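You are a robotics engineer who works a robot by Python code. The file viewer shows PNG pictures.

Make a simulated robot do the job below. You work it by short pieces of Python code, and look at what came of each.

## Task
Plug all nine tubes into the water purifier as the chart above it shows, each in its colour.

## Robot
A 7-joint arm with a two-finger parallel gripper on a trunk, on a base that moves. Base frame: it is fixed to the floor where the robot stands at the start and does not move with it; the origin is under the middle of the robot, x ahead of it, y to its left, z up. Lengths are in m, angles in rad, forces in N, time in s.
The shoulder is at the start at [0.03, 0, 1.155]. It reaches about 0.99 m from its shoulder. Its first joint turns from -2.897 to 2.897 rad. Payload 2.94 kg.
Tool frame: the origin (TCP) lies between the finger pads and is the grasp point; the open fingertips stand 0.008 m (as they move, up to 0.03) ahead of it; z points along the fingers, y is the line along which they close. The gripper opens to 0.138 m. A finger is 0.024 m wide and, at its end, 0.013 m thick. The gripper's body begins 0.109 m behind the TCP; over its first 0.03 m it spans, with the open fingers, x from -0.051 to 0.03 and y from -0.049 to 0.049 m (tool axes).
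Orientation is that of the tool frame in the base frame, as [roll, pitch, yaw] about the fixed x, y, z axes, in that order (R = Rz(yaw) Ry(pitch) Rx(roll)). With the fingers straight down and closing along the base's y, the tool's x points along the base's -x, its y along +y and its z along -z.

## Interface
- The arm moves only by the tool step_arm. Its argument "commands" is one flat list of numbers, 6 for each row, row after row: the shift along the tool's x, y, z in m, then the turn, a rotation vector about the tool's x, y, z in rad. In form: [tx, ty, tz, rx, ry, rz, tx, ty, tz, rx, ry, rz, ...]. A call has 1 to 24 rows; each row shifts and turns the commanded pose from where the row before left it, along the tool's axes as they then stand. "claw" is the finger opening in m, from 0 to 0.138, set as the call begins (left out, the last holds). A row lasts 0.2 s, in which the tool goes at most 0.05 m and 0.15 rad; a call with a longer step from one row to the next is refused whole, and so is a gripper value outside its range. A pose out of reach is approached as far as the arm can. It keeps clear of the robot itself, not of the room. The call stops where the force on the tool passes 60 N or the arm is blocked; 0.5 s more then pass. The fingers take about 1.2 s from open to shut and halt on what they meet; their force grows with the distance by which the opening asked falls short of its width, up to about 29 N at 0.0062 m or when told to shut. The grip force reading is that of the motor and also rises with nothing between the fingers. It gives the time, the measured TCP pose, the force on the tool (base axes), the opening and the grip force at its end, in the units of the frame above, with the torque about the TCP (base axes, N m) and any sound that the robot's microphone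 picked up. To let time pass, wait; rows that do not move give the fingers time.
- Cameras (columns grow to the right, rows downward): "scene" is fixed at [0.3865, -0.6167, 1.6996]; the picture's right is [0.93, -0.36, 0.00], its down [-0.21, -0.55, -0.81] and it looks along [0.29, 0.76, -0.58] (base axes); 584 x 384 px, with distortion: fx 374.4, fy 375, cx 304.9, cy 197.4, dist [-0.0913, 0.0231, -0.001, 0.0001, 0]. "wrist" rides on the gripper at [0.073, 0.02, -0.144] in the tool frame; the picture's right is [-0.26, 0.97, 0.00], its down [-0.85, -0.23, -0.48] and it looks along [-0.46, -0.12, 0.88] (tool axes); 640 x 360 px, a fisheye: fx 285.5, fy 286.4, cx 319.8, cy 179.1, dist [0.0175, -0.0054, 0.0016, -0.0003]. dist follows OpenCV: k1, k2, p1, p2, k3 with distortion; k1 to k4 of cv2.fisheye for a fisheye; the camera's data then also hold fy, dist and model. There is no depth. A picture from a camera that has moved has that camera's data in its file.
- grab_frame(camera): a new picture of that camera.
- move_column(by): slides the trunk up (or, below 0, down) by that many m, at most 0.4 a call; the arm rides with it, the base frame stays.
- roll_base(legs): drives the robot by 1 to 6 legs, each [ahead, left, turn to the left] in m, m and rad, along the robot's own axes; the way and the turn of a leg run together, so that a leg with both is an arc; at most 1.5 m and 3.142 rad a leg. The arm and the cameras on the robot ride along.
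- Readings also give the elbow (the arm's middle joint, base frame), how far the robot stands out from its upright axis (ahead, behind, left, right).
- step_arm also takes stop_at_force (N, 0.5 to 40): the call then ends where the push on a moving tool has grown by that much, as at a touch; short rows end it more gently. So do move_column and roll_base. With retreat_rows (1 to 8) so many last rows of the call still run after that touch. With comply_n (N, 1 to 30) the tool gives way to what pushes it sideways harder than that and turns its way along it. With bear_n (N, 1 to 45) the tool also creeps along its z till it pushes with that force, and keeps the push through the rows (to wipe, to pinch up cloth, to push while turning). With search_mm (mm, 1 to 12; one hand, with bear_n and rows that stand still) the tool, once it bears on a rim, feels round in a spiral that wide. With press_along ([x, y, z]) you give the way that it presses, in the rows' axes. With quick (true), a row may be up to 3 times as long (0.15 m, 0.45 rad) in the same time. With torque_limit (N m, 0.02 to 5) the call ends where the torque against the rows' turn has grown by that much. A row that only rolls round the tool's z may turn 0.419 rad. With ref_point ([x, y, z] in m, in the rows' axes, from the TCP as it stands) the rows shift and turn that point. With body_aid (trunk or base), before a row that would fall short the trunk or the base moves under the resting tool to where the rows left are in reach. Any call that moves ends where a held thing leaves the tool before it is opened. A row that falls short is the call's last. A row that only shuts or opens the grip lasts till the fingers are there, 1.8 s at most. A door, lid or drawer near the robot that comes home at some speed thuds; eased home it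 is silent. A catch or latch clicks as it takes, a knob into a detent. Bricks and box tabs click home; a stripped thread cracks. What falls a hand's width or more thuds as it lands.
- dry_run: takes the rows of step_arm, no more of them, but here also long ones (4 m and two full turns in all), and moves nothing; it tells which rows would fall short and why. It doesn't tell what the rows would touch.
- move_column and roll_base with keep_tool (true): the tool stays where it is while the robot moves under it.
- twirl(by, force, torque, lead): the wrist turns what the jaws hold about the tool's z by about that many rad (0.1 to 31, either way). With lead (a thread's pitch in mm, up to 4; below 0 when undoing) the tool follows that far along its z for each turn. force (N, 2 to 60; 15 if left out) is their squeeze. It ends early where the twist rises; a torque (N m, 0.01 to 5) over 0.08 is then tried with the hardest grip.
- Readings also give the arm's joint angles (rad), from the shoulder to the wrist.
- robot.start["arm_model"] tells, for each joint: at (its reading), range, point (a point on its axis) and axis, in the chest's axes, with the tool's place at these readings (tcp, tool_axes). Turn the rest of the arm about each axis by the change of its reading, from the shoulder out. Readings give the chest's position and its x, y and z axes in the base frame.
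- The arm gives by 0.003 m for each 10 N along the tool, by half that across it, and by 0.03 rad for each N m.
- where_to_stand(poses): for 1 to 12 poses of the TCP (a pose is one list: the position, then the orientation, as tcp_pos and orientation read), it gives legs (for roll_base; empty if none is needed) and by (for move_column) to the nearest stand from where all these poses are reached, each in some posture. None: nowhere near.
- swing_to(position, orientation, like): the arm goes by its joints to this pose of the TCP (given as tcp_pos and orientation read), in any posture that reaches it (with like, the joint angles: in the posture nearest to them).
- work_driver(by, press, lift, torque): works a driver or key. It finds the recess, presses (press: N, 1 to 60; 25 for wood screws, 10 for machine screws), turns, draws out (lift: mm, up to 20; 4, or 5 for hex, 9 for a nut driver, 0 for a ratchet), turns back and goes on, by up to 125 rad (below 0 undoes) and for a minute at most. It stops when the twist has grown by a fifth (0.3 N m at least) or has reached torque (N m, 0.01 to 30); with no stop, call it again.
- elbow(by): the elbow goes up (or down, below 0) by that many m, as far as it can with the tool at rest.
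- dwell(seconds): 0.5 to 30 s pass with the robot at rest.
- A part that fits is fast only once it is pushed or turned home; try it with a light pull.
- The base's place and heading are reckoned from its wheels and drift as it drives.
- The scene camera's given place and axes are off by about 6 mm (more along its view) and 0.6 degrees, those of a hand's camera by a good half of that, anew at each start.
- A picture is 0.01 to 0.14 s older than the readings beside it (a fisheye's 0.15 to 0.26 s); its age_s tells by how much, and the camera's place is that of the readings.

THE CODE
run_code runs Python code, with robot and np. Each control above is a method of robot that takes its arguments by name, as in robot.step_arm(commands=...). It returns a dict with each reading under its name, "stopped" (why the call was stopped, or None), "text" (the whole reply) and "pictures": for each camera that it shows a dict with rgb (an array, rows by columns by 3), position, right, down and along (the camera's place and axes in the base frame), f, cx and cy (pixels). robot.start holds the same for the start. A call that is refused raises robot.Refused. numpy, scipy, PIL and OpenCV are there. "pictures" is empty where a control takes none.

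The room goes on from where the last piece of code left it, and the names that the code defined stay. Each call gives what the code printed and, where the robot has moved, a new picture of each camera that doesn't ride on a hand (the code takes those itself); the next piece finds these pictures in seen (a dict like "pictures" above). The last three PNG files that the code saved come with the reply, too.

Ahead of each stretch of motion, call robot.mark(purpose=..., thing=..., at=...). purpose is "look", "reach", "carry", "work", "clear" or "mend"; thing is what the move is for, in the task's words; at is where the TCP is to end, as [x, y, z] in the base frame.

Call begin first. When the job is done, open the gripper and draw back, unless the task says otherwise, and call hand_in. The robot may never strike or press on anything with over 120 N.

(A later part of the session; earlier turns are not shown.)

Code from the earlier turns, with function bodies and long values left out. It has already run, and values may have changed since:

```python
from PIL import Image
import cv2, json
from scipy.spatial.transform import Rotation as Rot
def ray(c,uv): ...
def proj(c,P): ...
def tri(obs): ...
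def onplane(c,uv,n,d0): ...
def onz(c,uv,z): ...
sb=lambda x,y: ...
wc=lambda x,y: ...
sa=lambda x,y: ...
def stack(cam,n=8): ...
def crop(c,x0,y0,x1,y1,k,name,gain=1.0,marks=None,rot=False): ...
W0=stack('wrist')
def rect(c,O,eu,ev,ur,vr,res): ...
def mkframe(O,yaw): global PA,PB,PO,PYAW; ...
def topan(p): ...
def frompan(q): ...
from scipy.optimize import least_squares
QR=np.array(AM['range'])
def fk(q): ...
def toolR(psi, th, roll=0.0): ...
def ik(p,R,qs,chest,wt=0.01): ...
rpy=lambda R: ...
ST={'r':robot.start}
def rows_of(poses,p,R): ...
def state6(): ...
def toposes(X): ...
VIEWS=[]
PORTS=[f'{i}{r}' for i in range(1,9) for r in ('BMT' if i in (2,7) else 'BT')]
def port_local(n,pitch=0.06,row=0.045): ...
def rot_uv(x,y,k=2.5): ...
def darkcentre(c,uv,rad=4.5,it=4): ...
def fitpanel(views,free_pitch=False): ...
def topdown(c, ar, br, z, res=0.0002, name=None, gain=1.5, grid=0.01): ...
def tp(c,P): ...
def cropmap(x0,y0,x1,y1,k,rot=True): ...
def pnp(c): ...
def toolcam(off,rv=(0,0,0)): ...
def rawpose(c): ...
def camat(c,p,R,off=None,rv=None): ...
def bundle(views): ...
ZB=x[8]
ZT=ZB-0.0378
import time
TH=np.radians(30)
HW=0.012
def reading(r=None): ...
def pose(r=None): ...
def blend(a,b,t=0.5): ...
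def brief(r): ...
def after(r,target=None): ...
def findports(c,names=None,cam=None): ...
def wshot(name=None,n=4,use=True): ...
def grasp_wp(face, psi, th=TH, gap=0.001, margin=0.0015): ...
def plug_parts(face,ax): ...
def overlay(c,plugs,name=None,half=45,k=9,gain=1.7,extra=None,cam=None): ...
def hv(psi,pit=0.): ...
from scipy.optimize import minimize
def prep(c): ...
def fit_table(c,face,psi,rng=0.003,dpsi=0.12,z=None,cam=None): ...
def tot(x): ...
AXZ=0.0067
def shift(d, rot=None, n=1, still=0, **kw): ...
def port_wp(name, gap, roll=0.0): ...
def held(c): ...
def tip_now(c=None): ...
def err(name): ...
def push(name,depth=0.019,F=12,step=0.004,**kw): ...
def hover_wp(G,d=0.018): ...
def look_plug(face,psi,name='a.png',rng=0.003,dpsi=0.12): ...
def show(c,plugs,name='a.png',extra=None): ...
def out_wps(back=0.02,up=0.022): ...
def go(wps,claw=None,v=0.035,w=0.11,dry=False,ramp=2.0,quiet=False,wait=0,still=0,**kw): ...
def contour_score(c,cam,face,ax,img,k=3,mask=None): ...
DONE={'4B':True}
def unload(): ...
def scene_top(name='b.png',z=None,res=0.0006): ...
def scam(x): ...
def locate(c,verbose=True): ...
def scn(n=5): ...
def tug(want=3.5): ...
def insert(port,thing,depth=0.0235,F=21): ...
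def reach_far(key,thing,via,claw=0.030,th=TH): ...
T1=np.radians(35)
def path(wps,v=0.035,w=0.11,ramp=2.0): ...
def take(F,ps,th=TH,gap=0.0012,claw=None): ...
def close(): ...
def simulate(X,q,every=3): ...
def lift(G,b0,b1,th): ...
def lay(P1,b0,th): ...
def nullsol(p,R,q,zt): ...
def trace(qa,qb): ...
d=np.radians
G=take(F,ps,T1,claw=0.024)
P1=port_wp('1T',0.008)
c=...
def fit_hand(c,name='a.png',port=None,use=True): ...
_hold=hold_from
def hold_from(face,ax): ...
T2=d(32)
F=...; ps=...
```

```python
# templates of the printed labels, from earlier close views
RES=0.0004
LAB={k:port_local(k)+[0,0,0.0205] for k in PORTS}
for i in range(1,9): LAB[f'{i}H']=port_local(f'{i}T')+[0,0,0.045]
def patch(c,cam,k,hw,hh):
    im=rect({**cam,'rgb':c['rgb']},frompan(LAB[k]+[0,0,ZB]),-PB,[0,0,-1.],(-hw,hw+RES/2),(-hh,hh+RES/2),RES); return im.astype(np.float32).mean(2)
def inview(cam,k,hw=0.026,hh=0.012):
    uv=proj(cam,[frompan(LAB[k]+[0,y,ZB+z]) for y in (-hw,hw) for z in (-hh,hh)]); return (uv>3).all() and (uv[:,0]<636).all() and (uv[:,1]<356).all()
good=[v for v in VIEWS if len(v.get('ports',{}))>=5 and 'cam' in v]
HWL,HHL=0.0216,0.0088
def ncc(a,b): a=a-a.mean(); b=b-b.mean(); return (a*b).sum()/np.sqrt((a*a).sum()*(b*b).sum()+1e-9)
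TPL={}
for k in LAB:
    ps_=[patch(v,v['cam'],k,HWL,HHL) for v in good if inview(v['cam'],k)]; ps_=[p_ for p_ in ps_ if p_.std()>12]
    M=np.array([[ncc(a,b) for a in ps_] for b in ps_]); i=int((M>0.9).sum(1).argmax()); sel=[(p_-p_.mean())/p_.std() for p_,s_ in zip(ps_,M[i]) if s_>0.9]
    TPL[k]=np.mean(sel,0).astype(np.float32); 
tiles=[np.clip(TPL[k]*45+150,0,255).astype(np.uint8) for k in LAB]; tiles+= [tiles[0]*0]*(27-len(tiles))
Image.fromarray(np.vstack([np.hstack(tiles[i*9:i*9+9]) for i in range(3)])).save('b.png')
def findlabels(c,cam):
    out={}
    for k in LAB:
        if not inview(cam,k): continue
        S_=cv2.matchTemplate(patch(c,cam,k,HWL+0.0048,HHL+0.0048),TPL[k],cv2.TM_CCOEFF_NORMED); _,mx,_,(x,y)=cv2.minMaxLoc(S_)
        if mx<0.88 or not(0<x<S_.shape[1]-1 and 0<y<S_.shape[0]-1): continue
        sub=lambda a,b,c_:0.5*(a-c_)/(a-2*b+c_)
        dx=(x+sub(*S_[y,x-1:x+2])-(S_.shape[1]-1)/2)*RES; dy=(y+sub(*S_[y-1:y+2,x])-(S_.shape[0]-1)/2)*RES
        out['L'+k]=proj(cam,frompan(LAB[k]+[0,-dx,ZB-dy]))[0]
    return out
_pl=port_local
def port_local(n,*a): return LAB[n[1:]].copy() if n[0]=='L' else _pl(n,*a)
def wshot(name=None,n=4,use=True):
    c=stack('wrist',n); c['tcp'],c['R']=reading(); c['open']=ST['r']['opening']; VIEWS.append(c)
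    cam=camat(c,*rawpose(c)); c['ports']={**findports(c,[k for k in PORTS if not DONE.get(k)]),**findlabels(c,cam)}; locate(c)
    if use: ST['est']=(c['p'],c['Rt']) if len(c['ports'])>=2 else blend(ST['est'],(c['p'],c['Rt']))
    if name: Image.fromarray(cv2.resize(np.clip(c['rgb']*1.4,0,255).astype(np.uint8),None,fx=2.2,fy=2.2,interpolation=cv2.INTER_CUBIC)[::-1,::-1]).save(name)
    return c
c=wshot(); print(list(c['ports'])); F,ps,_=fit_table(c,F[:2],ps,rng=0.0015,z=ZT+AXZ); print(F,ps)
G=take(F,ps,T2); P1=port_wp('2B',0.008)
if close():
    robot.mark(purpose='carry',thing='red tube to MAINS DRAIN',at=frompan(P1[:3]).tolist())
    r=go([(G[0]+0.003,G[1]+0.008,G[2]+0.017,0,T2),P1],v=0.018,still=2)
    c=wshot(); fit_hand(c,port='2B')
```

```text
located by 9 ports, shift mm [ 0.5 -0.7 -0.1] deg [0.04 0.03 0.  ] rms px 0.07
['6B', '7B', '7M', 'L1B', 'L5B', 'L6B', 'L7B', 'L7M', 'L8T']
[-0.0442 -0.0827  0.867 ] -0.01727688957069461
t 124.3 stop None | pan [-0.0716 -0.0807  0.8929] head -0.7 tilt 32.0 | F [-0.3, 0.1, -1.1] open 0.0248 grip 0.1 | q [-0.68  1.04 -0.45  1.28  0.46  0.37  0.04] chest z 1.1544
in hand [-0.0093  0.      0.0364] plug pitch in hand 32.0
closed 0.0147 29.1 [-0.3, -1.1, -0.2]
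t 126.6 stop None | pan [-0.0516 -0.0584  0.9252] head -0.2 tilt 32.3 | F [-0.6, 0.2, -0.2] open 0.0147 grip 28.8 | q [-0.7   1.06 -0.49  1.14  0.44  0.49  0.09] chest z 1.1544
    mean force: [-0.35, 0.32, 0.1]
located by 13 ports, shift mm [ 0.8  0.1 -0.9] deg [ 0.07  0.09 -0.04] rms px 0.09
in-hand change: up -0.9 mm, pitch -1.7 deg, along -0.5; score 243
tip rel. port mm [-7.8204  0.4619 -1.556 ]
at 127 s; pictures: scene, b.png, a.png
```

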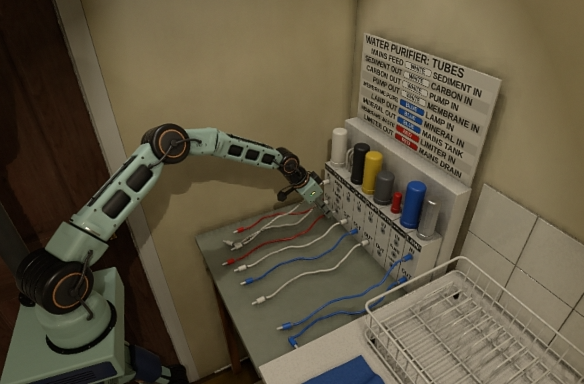

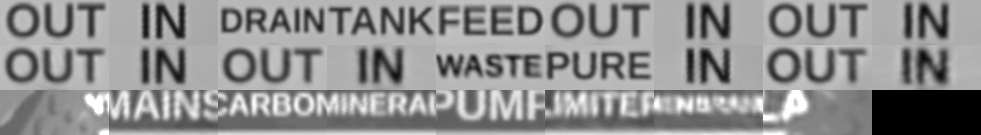

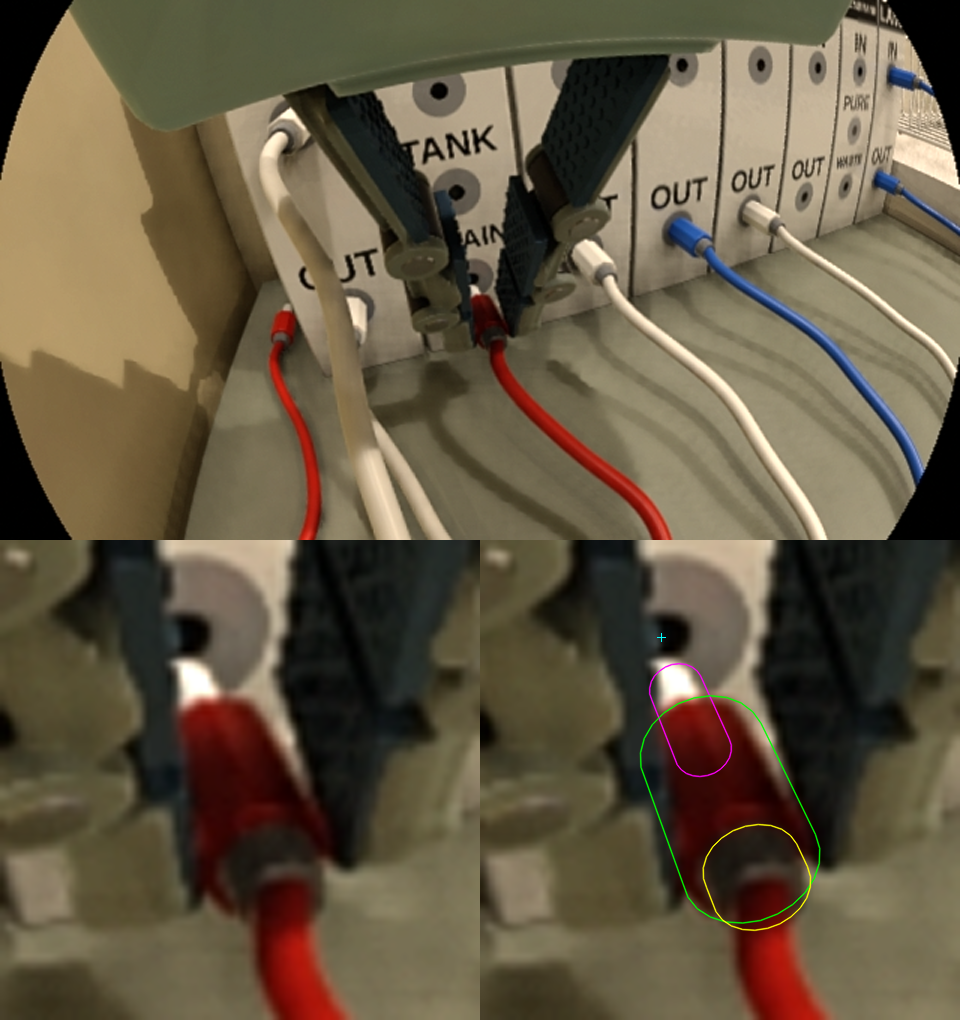

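```python
for k in ('1H','8H'): LAB.pop(k,None)
ok=insert('2B','red tube into MAINS DRAIN')
sc_=scn(6); topdown(sc_,(-0.48,-0.22),(-0.48,0.11),ZT+AXZ,res=0.0004,name='a.png',gain=1.7,grid=0.02)
Fr,pr,_=fit_table(W0,(-0.333,0.042),np.pi,rng=0.006,z=ZT+AXZ); print(Fr,np.degrees(pr))
```

```text
t 128.5 stop None | pan [-0.0285 -0.0596  0.9265] head -0.3 tilt 31.0 | F [-18.4, -2.3, 3.3] open 0.0147 grip 28.7 | q [-0.65  1.15 -0.5   0.95  0.43  0.61  0.12] chest z 1.1555
    heard: snap
tip rel. port mm [13.6354 -0.2293 -0.0887] torque [-0.05, 0.43, -0.04]
t 129.3 stop None | pan [-0.0288 -0.0592  0.9249] head -0.2 tilt 32.5 | F [5.9, 1.3, -0.6] open 0.0147 grip 29.0 | q [-0.66  1.12 -0.49  1.02  0.43  0.54  0.11] chest z 1.1552
pull 6.0 N after 12.1 mm asked, hand moved 0.2 mm
[-0.3329  0.0426  0.867 ] 183.3265395170905
at 129 s; pictures: scene, a.png
```

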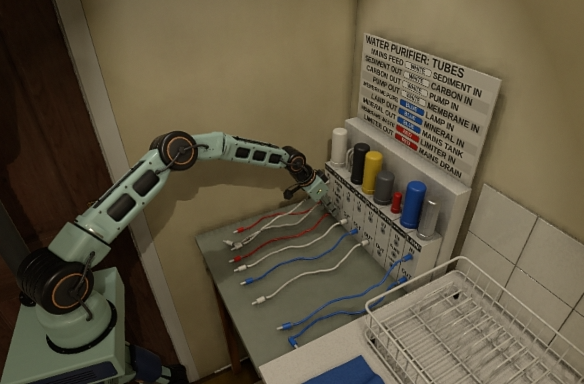

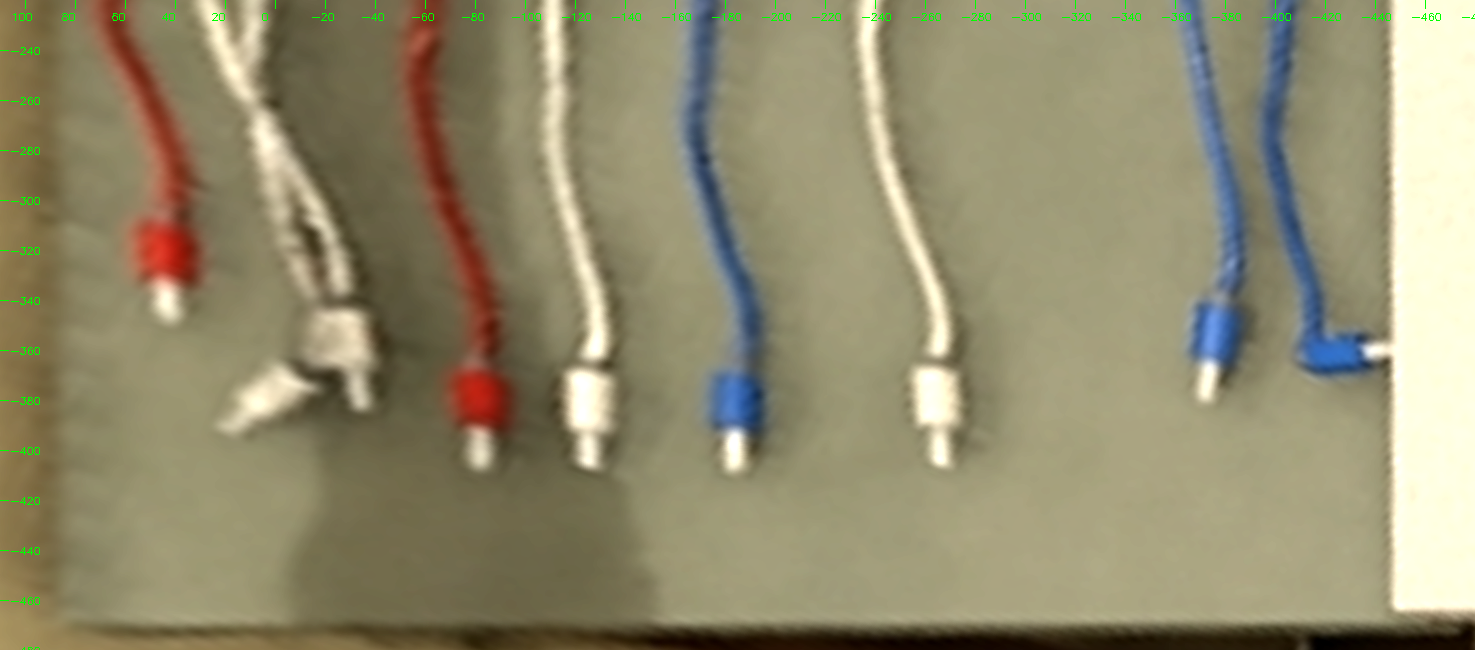

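```python
def grasp_wp2(face,ps,psi,th=TH,gap=0.0012,margin=0.001):
    # tool heading psi may differ from the plug's ps: the pads turn the plug about a point 16 mm behind its face
    mid=np.array(face[:2])-0.015*np.array([np.cos(ps),np.sin(ps)]); f2=mid+0.015*np.array([np.cos(psi),np.sin(psi)])
    return grasp_wp(f2,psi,th,gap,margin),f2
def simulate(X,q,every=3):
    ch=np.array(ST['r']['chest position']); lo=QR[:,0].copy(); lo[0]=-1.88
    for i,(p,R) in enumerate(toposes(X)):
        def f(z):
            a,B,_=fk(z); return np.r_[(a+ch-p)*30,Rot.from_matrix(B@R.T).as_rotvec()*6,0.05*(z-q)]
        r=least_squares(f,np.clip(q,lo+1e-3,QR[:,1]-1e-3),bounds=(lo,QR[:,1])); q=r.x
        if i%every==0 or i==len(X)-1: pts=fk(q)[2]; print(i,q.round(2),'elbow',topan(pts[3]+ch).round(2),'wrist',topan(pts[5]+ch).round(2),'err %.3f'%np.linalg.norm(r.fun[:6]))
    return q
G,f2=grasp_wp2(Fr,pr,d(163)); H=hover_wp(G,0.022); print(G)
W=out_wps(0.025,0.03)+[(-0.16,-0.08,1.02,d(35),d(25)),(-0.27,-0.035,1.0,d(115),d(25)),(-0.30,0.025,0.95,d(155),TH),H]
X=go(W,v=0.04,w=0.17,dry=True); q=simulate(X,np.array(ST['r']['joint angles']),4)
```

```text
[-0.3073  0.0402  0.893   2.8449  0.5236]
21 rows; every row is in reach
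0 [-0.69  1.07 -0.49  1.09  0.43  0.52  0.1 ] elbow [-0.51 -0.09  1.3 ] wrist [-0.19 -0.06  1.16] err 0.000
4 [-0.52  0.69 -0.23  1.46  0.4   0.58 -0.45] elbow [-0.56 -0.16  1.41] wrist [-0.25 -0.12  1.26] err 0.000
8 [-0.23  0.61  0.08  1.56  0.44  0.75 -1.2 ] elbow [-0.57 -0.23  1.43] wrist [-0.26 -0.17  1.26] err 0.000
12 [-0.14  0.7   0.23  1.45  0.34  1.02 -1.72] elbow [-0.54 -0.24  1.41] wrist [-0.24 -0.16  1.25] err 0.000
16 [-0.21  0.89  0.34  1.21  0.17  1.31 -2.12] elbow [-0.5  -0.22  1.36] wrist [-0.2  -0.09  1.22] err 0.000
20 [-0.37  1.18  0.37  0.85  0.01  1.54 -2.4 ] elbow [-0.46 -0.16  1.26] wrist [-0.17 -0.    1.15] err 0.000
at 129 s; pictures: scene
```

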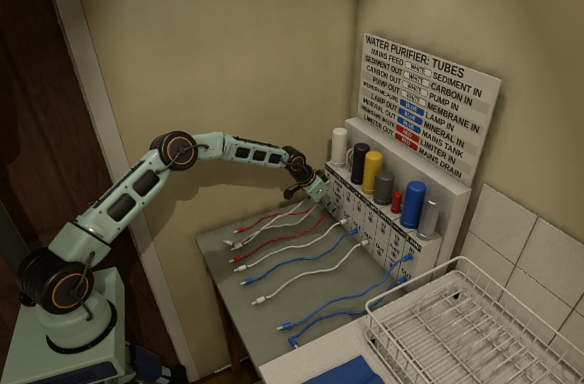

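```python
robot.mark(purpose='reach',thing='red tube',at=frompan(G[:3]).tolist())
r=go(W,claw=0.028,wait=1,v=0.04,w=0.17,still=2,quick=True); print('elbow',topan(np.array(r['elbow'])),r['stands out'])
F,ps=look_plug(Fr[:2],pr,rng=0.0045)
```

```text
t 135.0 stop None | pan [-0.3038  0.0355  0.9162] head 163.2 tilt 30.4 | F [0.6, 0.9, 0.1] open 0.0277 grip 0.0 | q [-0.35  1.2   0.41  0.84 -0.04  1.55 -2.38] chest z 1.1549
    mean force: [-0.04, 0.09, -0.71]
elbow [-0.4662 -0.1656  1.2568] [0.68, 0.283, 0.394, 0.283]
plug [-0.3373  0.0435  0.867 ] heading 182.0 score 434
at 135 s; pictures: scene, a.png
```

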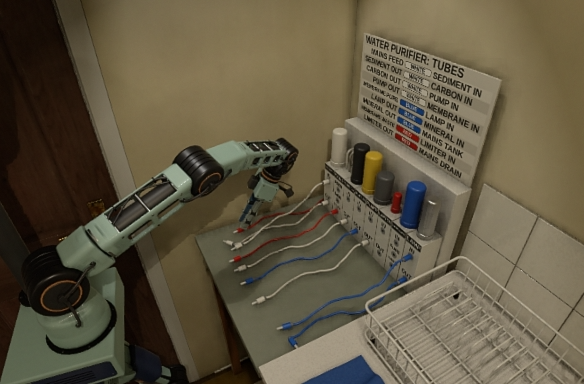

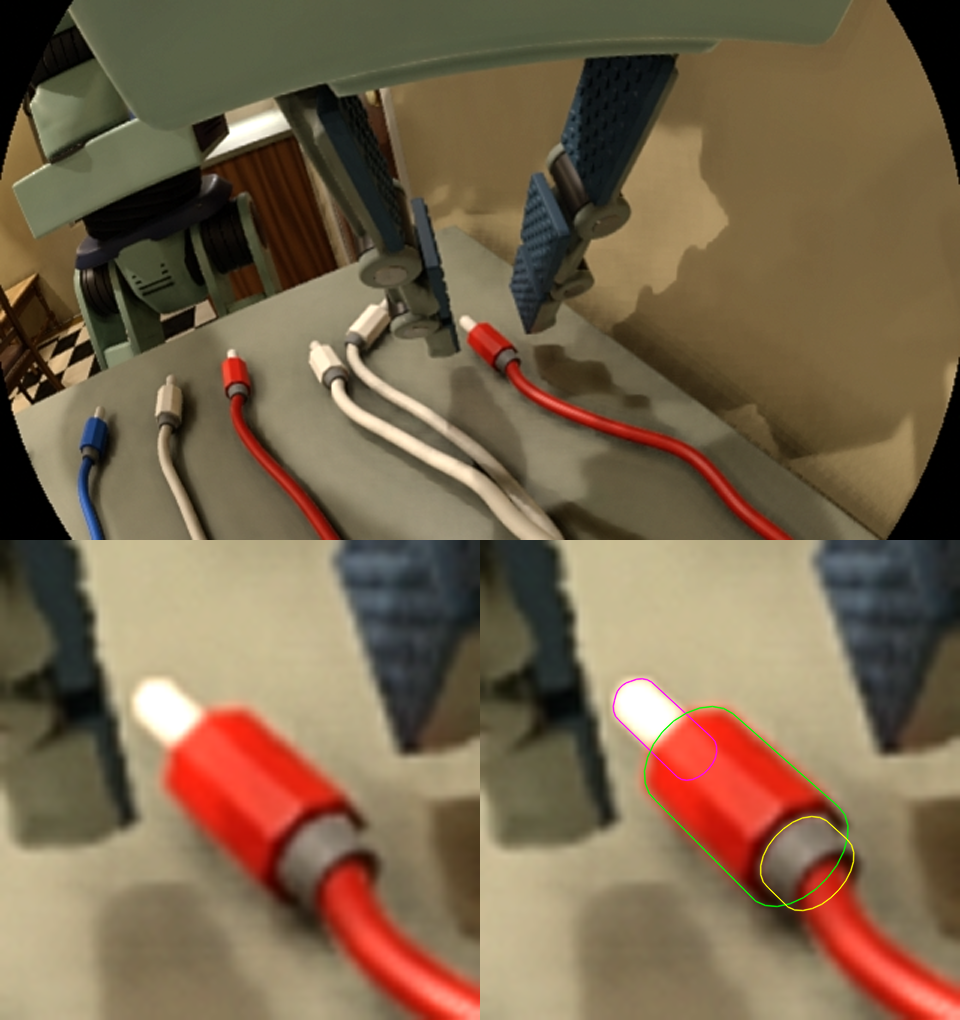

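```python
G,f2=grasp_wp2((F[:2]+Fr[:2])/2*np.array([1,0])+F[:2]*np.array([0,1]),ps,d(163))
X=np.array([G+[0,0,0.012,0,0],G+[0,0,0.005,0,0],G+[0,0,0.002,0,0],G+[0,0,-0.0005,0,0],G+[0,0,-0.003,0,0],G+[0,0,-0.0055,0,0]]); X=np.c_[X,np.zeros(len(X))]
P=toposes(X); r=robot.step_arm(commands=rows_of(P,*pose()).ravel().tolist(),stop_at_force=2.5); after(r,P[-1]); ST['w']=X[-1]; brief(r)
c=wshot(); print('tcp',topan(c['p']),'expected touch z',ZT+0.0288*np.cos(TH)+HW*np.sin(TH))
F,ps,sc=fit_table(c,F[:2],ps,rng=0.0045,z=ZT+AXZ); print(F,np.degrees(ps)); show(c,[(frompan(F),hv(ps))])
```

```text
t 137.4 stop stopped in row 6: the force on the tool changed by as much as was asked; the commanded pose now lies on the row's line, as far along as the tool got | pan [-0.3079  0.0398  0.8911] head 163.2 tilt 30.3 | F [-0.6, -0.2, 1.3] open 0.0277 grip 0.0 | q [-0.35  1.22  0.42  0.87 -0.04  1.49 -2.39] chest z 1.1549
    stopped in row 6: the force on the tool changed by as much as was asked; the commanded pose now lies on the row's line, as far along as the tool got
tcp [-0.3085  0.0402  0.8916] expected touch z 0.8912056019327912
[-0.3358  0.0432  0.867 ] 181.974141470799
at 137 s; pictures: scene, a.png
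```

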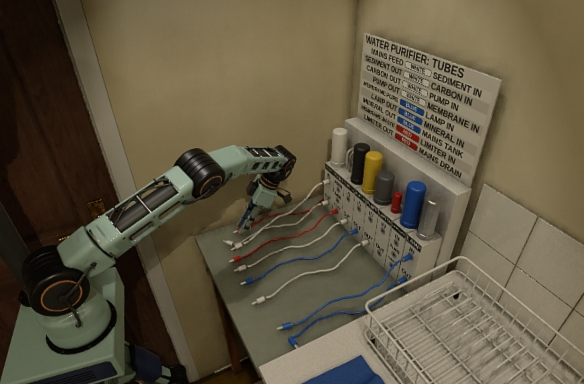

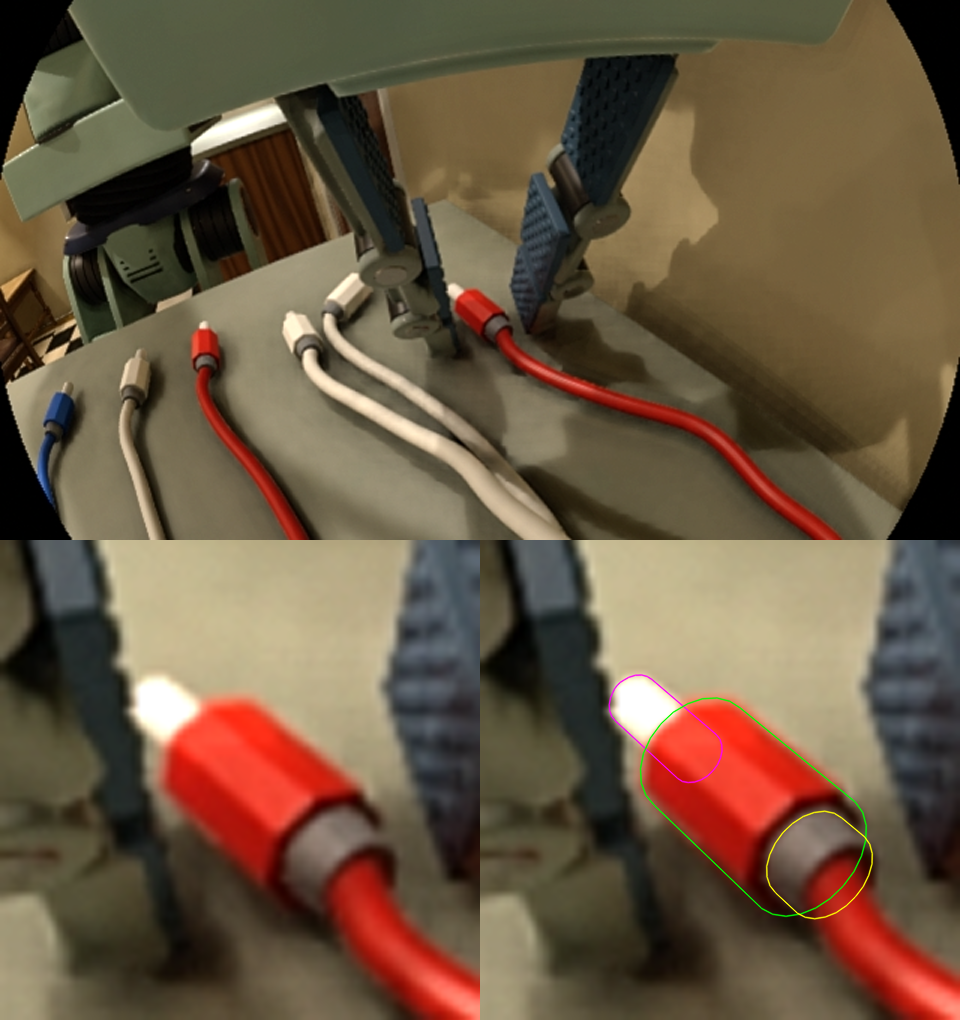

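```python
G,f2=grasp_wp2(F[:2],ps,d(163.2)); dd=G[:3]-topan(pose()[0]); print(dd)
r=shift(dd,still=3,claw=0.0)
def fit_closed(c,f2,psi,name='a.png'):
    # plug held on the table: square to the pads, axis at its lying height, free along its length
    cam=c['cam']; img=prep(c); p,R=c['p'],c['Rt']; ax=np.array([R[1,1],-R[0,1],0]); ax/=np.linalg.norm(ax)
    f0=frompan([f2[0],f2[1],ZT+AXZ]); f0=f0-R[:,1]*((f0-p)@R[:,1]+0.0002)
    mask=cv2.convexHull(proj(cam,p+np.array([(-0.012,0.0062,-0.03),(-0.012,0.0062,0.0295),(0.012,0.0062,0.0295),(0.012,0.03,0.0295),(0.012,0.03,-0.03)])@R.T).astype(np.float32))[:,0]
    ss=np.arange(-5,5.1,0.25); sc=[contour_score(c,cam,f0+ax*s*1e-3,ax,img,mask=mask) for s in ss]; s=ss[int(np.argmax(sc))]
    print('along %.1f mm, score %d'%(s,max(sc))); ST['est']=(p,R); hold_from(f0+ax*s*1e-3,ax); show(c,[(f0+ax*s*1e-3,ax)],name)
c=wshot(); fit_closed(c,f2,d(163.2))
```

```text
[-0.002   0.0005  0.0017]
t 138.2 stop None | pan [-0.3082  0.0398  0.8925] head 163.2 tilt 30.3 | F [0.2, -0.1, -0.1] open 0.015 grip 28.8 | q [-0.35  1.21  0.42  0.88 -0.04  1.49 -2.39] chest z 1.1549
    mean force: [0.1, 0.42, -0.23]
along 2.2 mm, score 208
in hand [-0.0122  0.      0.0373] plug pitch in hand 30.3
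at 138 s; pictures: scene, a.png
```

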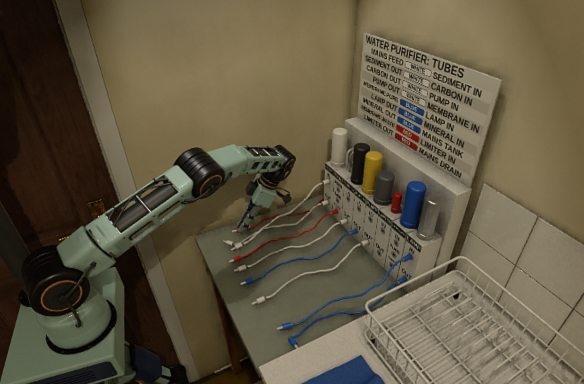

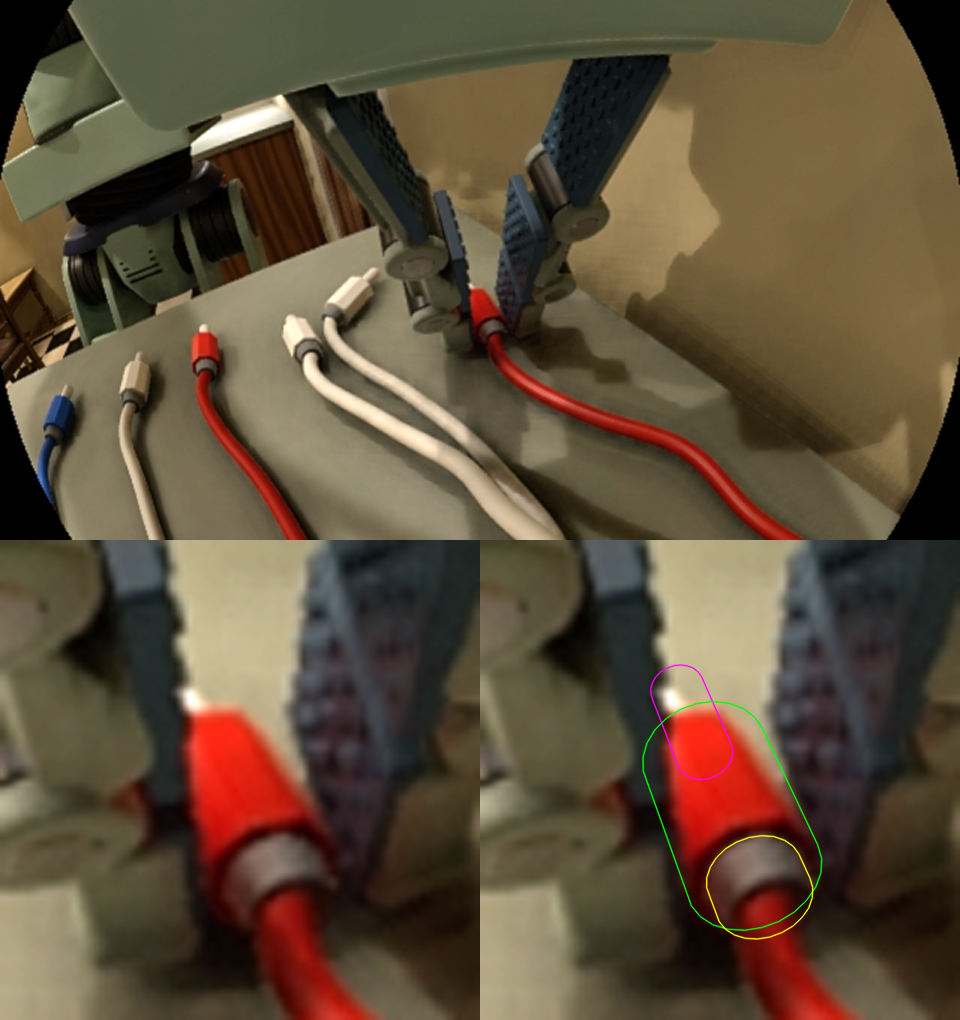

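```python
def fit_free(c,name='a.png'):
    cam=c['cam']; img=prep(c); p,R=c['p'],c['Rt']; f0,a0=ST['face0'],ST['ax0']; up=np.cross(a0,[0,1,0.])
    mask=cv2.convexHull(proj(cam,p+np.array([(-0.012,0.0062,-0.03),(-0.012,0.0062,0.0295),(0.012,0.0062,0.0295),(0.012,0.03,0.0295),(0.012,0.03,-0.03)])@R.T).astype(np.float32))[:,0]
    def mod(x):
        ax=a0+up*x[1]*0.04+np.array([0,x[3]*0.04,0]); ax/=np.linalg.norm(ax)
        return f0-0.018*a0+up*x[0]*1e-3+a0*x[2]*1e-3+np.array([0,x[4]*1e-3,0])+0.018*ax,ax
    def f(x):
        fa,ax=mod(x); return -contour_score(c,cam,p+R@fa,R@ax,img,mask=mask)+2*x[0]**2+0.7*x[1]**2+1*x[2]**2+0.7*x[3]**2+10*x[4]**2
    cands=sorted((f([a,b,0,y,0]),a,b,y) for a in np.arange(-1.5,1.6,0.75) for b in np.arange(-4,4.1,1) for y in np.arange(-4,4.1,1))[:4]
    best=min((minimize(f,[a,b,0,y,0],method='Nelder-Mead',options=dict(initial_simplex=np.array([a,b,0,y,0])+np.vstack([np.zeros(5),0.5*np.eye(5)]),xatol=0.05,fatol=0.05)) for _,a,b,y in cands),key=lambda r:r.fun)
    fa,ax=mod(best.x); x=best.x; print('up %.1f pitch %.1f along %.1f yaw %.1f side %.1f score %d'%(x[0],x[1]*2.3,x[2],x[3]*2.3,x[4],-best.fun))
    overlay(c,[(p+R@fa,R@ax)],name,half=32,k=9,gain=1.8); return fa,ax
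fa,ax=fit_free(c)
```

```text
up -0.3 pitch -3.4 along 0.0 yaw 3.7 side 0.4 score 244
at 138 s; pictures: a.png
```

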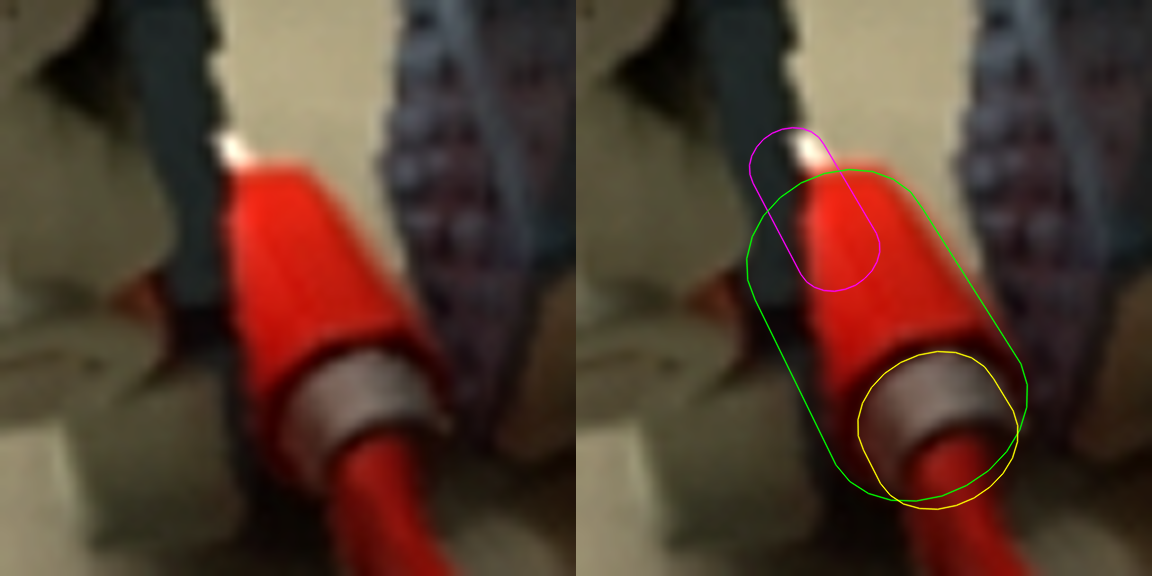

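```python
p,R=pose(); fpan=topan(p+R@fa); s=state6(); psi=s[3]+d(5)
G=grasp_wp(fpan[:2],psi,TH,gap=0.001,margin=0.0003); print(G-s[:5])
robot.mark(purpose='mend',thing='red tube',at=frompan(G[:3]).tolist())
r=go([G],claw=0.023,wait=1,v=0.01,ramp=0,still=2)
F,ps=look_plug(fpan[:2],psi,rng=0.003,dpsi=0.24)
```

```text
[-0.0035  0.0019 -0.0002  0.0873 -0.0046]
t 139.5 stop None | pan [-0.3132  0.0437  0.8904] head 167.9 tilt 29.9 | F [0.7, 0.3, -0.4] open 0.0228 grip 0.1 | q [-0.38  1.23  0.42  0.85 -0.07  1.52 -2.44] chest z 1.1549
    mean force: [0.04, 0.0, -0.13]
plug [-0.3374  0.045   0.867 ] heading 176.0 score 432
at 140 s; pictures: scene, a.png
```

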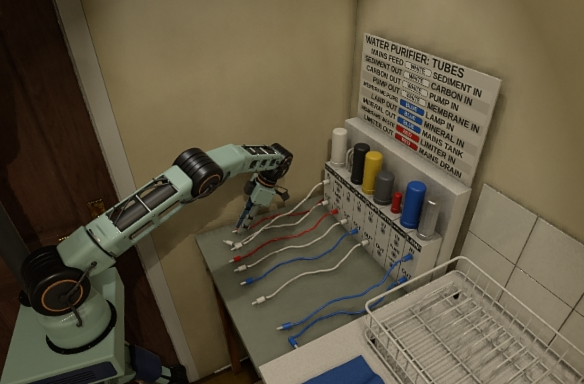

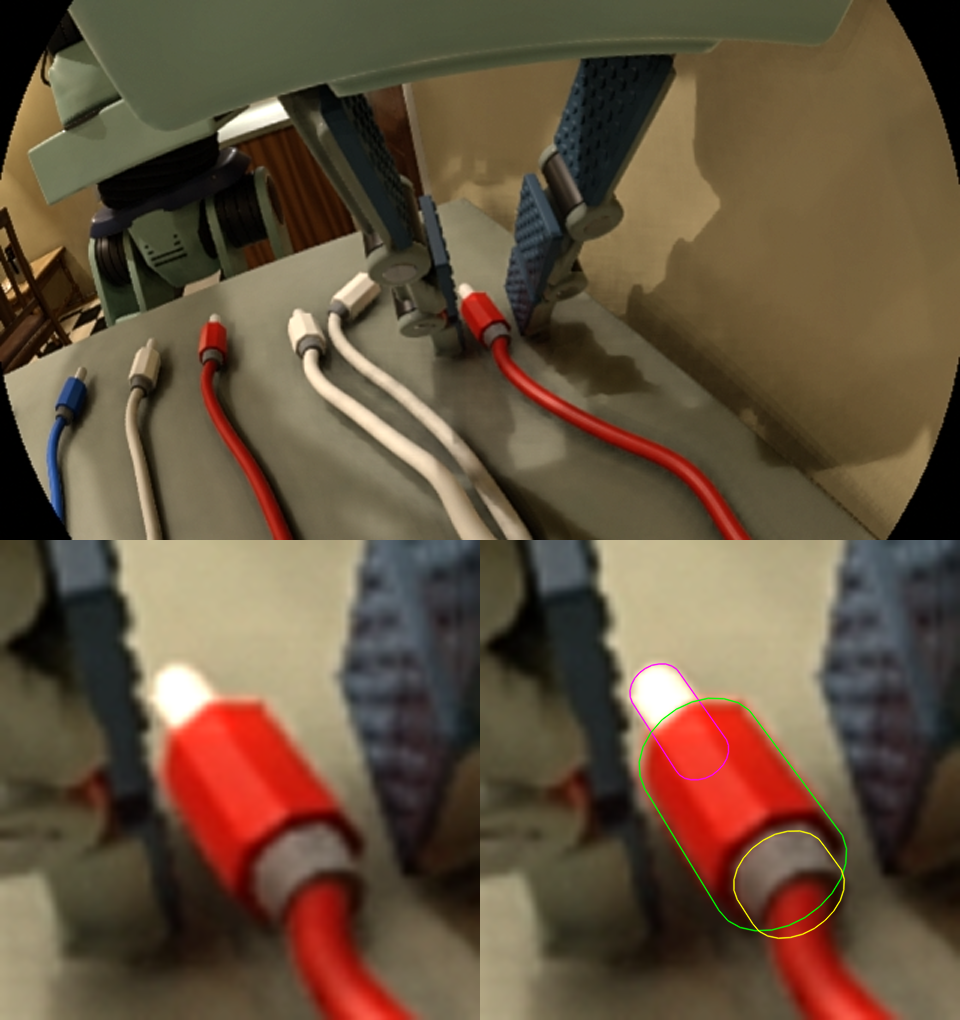

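```python
G,f2=grasp_wp2(F[:2],ps,d(173),gap=0.001,margin=0.0007); print(G-state6()[:5])
r=go([G],v=0.01,ramp=0); r=robot.step_arm(commands=[0]*12,claw=0.0); after(r,pose()); brief(r); print(r['stands out'])
c=wshot(); fit_closed(c,f2,d(173)); fit_free(c,'b.png');
```

```text
[ 0.0018 -0.0003  0.0013  0.0887  0.0013]
t 140.2 stop None | pan [-0.3111  0.0418  0.8934] head -186.9 tilt 29.9 | F [0.0, 0.1, 0.9] open 0.0228 grip 0.1 | q [-0.4   1.25  0.42  0.78 -0.1   1.58 -2.5 ] chest z 1.1549
t 141.1 stop None | pan [-0.3112  0.0419  0.8934] head -186.9 tilt 29.9 | F [0.6, 0.5, -0.1] open 0.0152 grip 28.9 | q [-0.4   1.25  0.42  0.78 -0.1   1.58 -2.5 ] chest z 1.1549
    mean force: [0.02, 0.2, 0.16]
[0.67, 0.283, 0.409, 0.283]
along 1.5 mm, score 229
in hand [-0.01   0.     0.037] plug pitch in hand 29.9
up 0.0 pitch -2.2 along -0.2 yaw 3.9 side 0.2 score 270
at 141 s; pictures: scene, a.png, b.png
```

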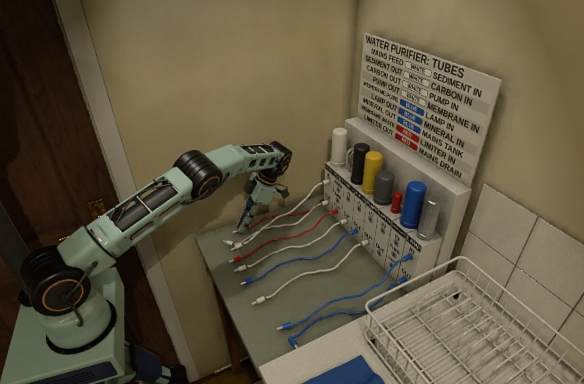

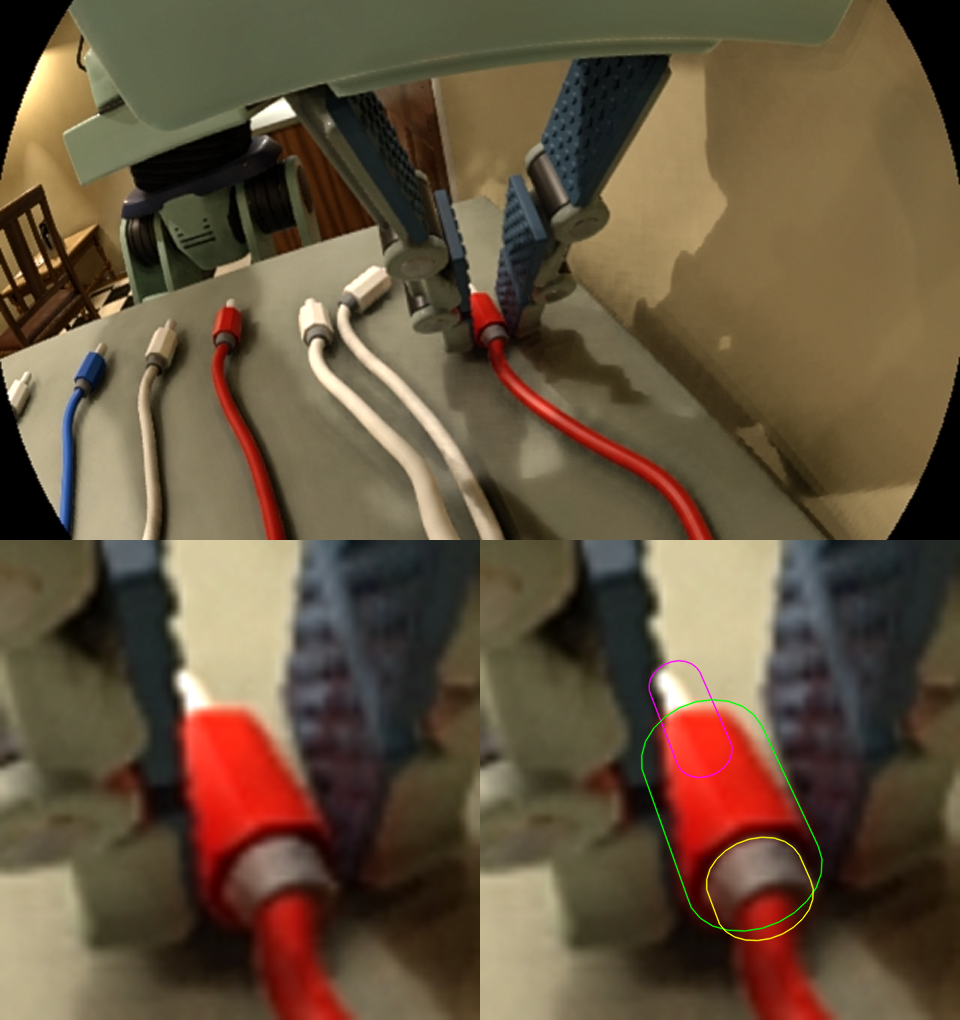

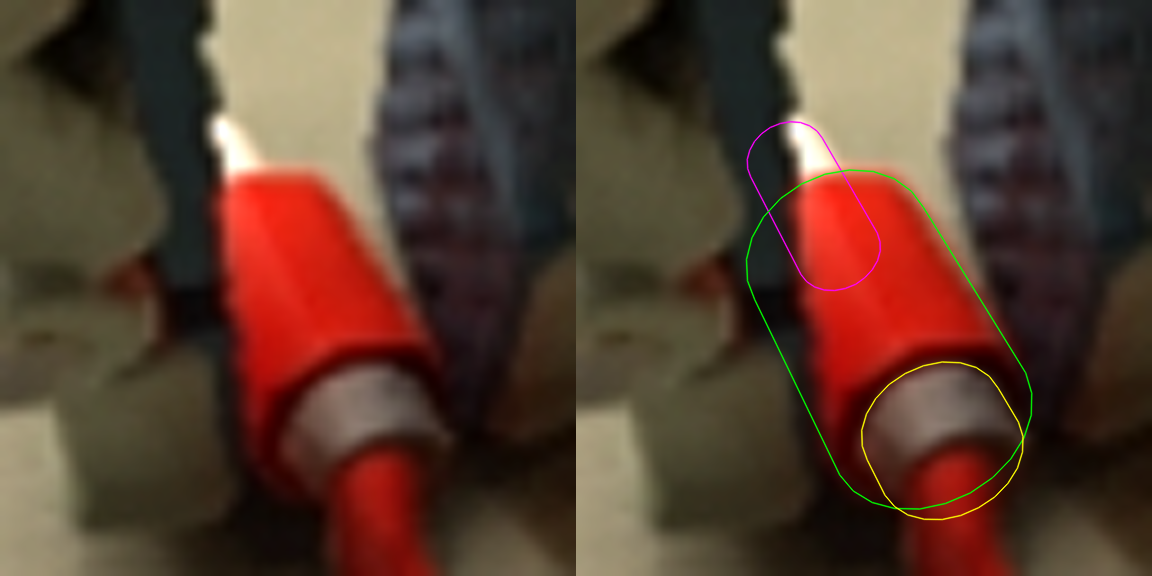

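```python
fa,ax=fit_free(c,None); ST['face'],ST['ax']=fa,ax; ST['face0'],ST['ax0']=fa.copy(),ax.copy()
ST['w'][3]=d(173); s=state6(); print(s)
P1=port_wp('7B',0.008); print(P1)
Wa=[(-0.325,0.04,0.98,d(170),d(28)),(-0.37,0.035,1.14,d(165),d(24)),(-0.395,0.025,1.27,d(160),d(20))]
Wb=[(-0.385,-0.03,1.30,d(135),d(18)),(-0.35,-0.17,1.30,d(70),d(16)),(-0.318,-0.315,1.275,0,d(16))]
X=path(Wa+Wb,0.045,0.14,-5); print(len(X)); q=simulate(X,np.array(ST['r']['joint angles']),3)
go(Wa+Wb,v=0.045,w=0.14,dry=True);
```

```text
up 0.0 pitch -2.2 along -0.2 yaw 3.9 side 0.2 score 270
[-0.3119  0.0428  0.894   3.0207  0.5215 -0.0002]
[-0.052  -0.3595  0.9247 -0.0679  0.5606  0.    ]
33
0 [-0.4   1.23  0.42  0.81 -0.1   1.58 -2.49] elbow [-0.47 -0.15  1.25] wrist [-0.18  0.03  1.14] err 0.000
3 [-0.36  1.03  0.44  0.98 -0.06  1.57 -2.42] elbow [-0.49 -0.17  1.31] wrist [-0.2   0.02  1.22] err 0.000
6 [-0.33  0.75  0.47  1.1   0.01  1.65 -2.3 ] elbow [-0.54 -0.19  1.4 ] wrist [-0.25  0.01  1.36] err 0.000
9 [-0.32  0.56  0.47  1.04  0.06  1.8  -2.16] elbow [-0.59 -0.2   1.44] wrist [-0.29 -0.01  1.48] err 0.000
12 [-0.25  0.42  0.42  1.05  0.13  1.83 -1.95] elbow [-0.63 -0.22  1.47] wrist [-0.32 -0.07  1.55] err 0.000
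15 [-0.15  0.29  0.32  1.2   0.21  1.72 -1.72] elbow [-0.67 -0.24  1.49] wrist [-0.34 -0.14  1.56] err 0.000
18 [-0.08  0.19  0.24  1.32  0.24  1.61 -1.47] elbow [-0.7  -0.25  1.5 ] wrist [-0.36 -0.19  1.56] err 0.000
21 [-0.03  0.12  0.16  1.4   0.24  1.52 -1.19] elbow [-0.72 -0.25  1.51] wrist [-0.38 -0.24  1.56] err 0.000
24 [ 0.    0.08  0.1   1.46  0.21  1.43 -0.88] elbow [-0.74 -0.26  1.51] wrist [-0.39 -0.27  1.56] err 0.000
27 [ 0.02  0.06  0.05  1.51  0.14  1.34 -0.54] elbow [-0.74 -0.26  1.51] wrist [-0.4  -0.3   1.55] err 0.000
30 [ 0.03  0.07  0.02  1.52  0.06  1.28 -0.24] elbow [-0.74 -0.26  1.51] wrist [-0.39 -0.31  1.54] err 0.000
32 [ 0.03  0.07  0.01  1.52  0.04  1.27 -0.16] elbow [-0.74 -0.26  1.51] wrist [-0.39 -0.32  1.54] err 0.000
31 rows; every row is in reach
at 141 s; pictures: scene
```

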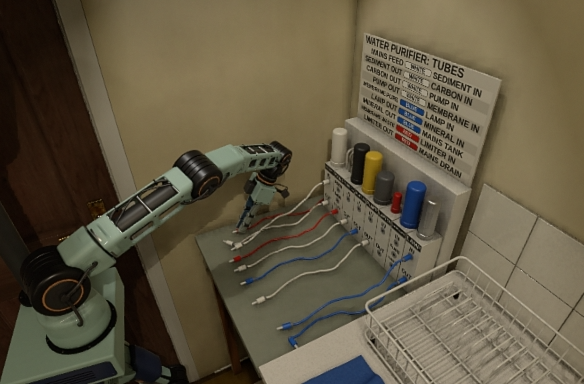

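```python
robot.mark(purpose='carry',thing='red tube to MEMBRANE WASTE',at=frompan(P1[:3]).tolist())
r=go(Wa[:2]+[(-0.395,0.025,1.285,d(160),d(20))],v=0.035,ramp=-4); print('elbow',topan(np.array(r['elbow'])),r['stands out'])
c=scn(1); crop(c,140,0,460,364,2.5,'a.png',1.5);
```

```text
t 144.6 stop None | pan [-0.3936  0.0267  1.2841] head 160.1 tilt 20.0 | F [0.4, 0.1, -0.4] open 0.0152 grip 28.8 | q [-0.35  0.57  0.51  0.87  0.03  1.95 -2.1 ] chest z 1.1549
elbow [-0.5891 -0.19    1.4416] [0.545, 0.283, 0.375, 0.283]
at 145 s; pictures: scene, a.png
```

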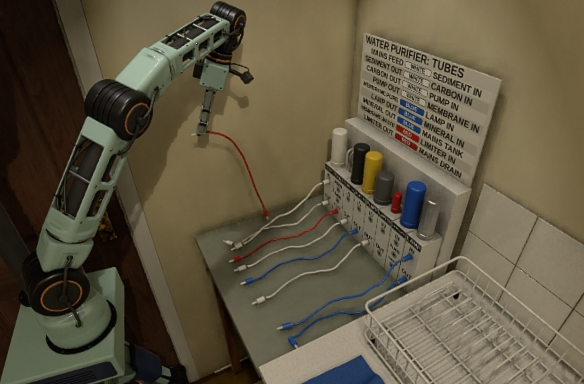

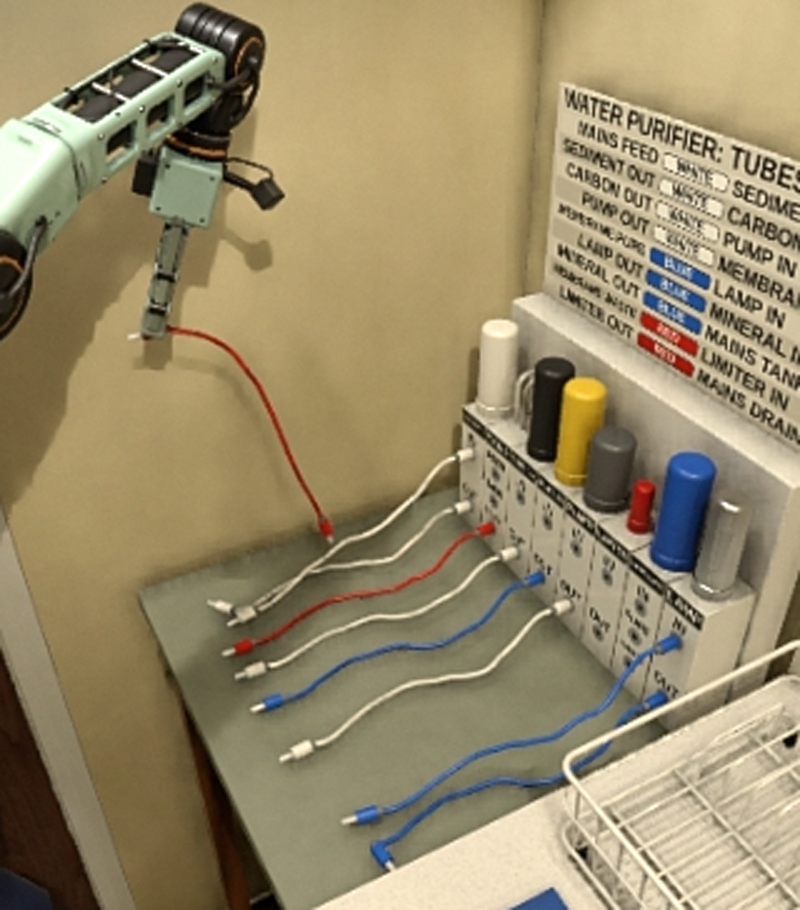

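```python
fr=[]
for i in range(6):
    o=robot.grab_frame(camera='scene'); fr.append(o['pictures']['scene']['rgb'][120:250,190:300]); time.sleep(0.15)
Image.fromarray(cv2.resize(np.clip(np.hstack(fr)*1.6,0,255).astype(np.uint8),None,fx=2.5,fy=2.5,interpolation=cv2.INTER_CUBIC)).save('a.png')
m=cropmap(140,0,460,364,2.5,False)
for b in (0.03,0.0,-0.03,-0.06): print(topan(onplane(c,[m(331,541),m(258,385)],PB,PO@PB+b)).round(3).tolist())
cw=wshot('b.png',n=1,use=False)
```

```text
[[-0.206, 0.03, 0.89], [-0.285, 0.03, 1.157]]
[[-0.218, 0.0, 0.916], [-0.295, 0.0, 1.175]]
[[-0.23, -0.03, 0.941], [-0.304, -0.03, 1.192]]
[[-0.242, -0.06, 0.967], [-0.314, -0.06, 1.209]]
at 148 s; pictures: a.png, b.png
```

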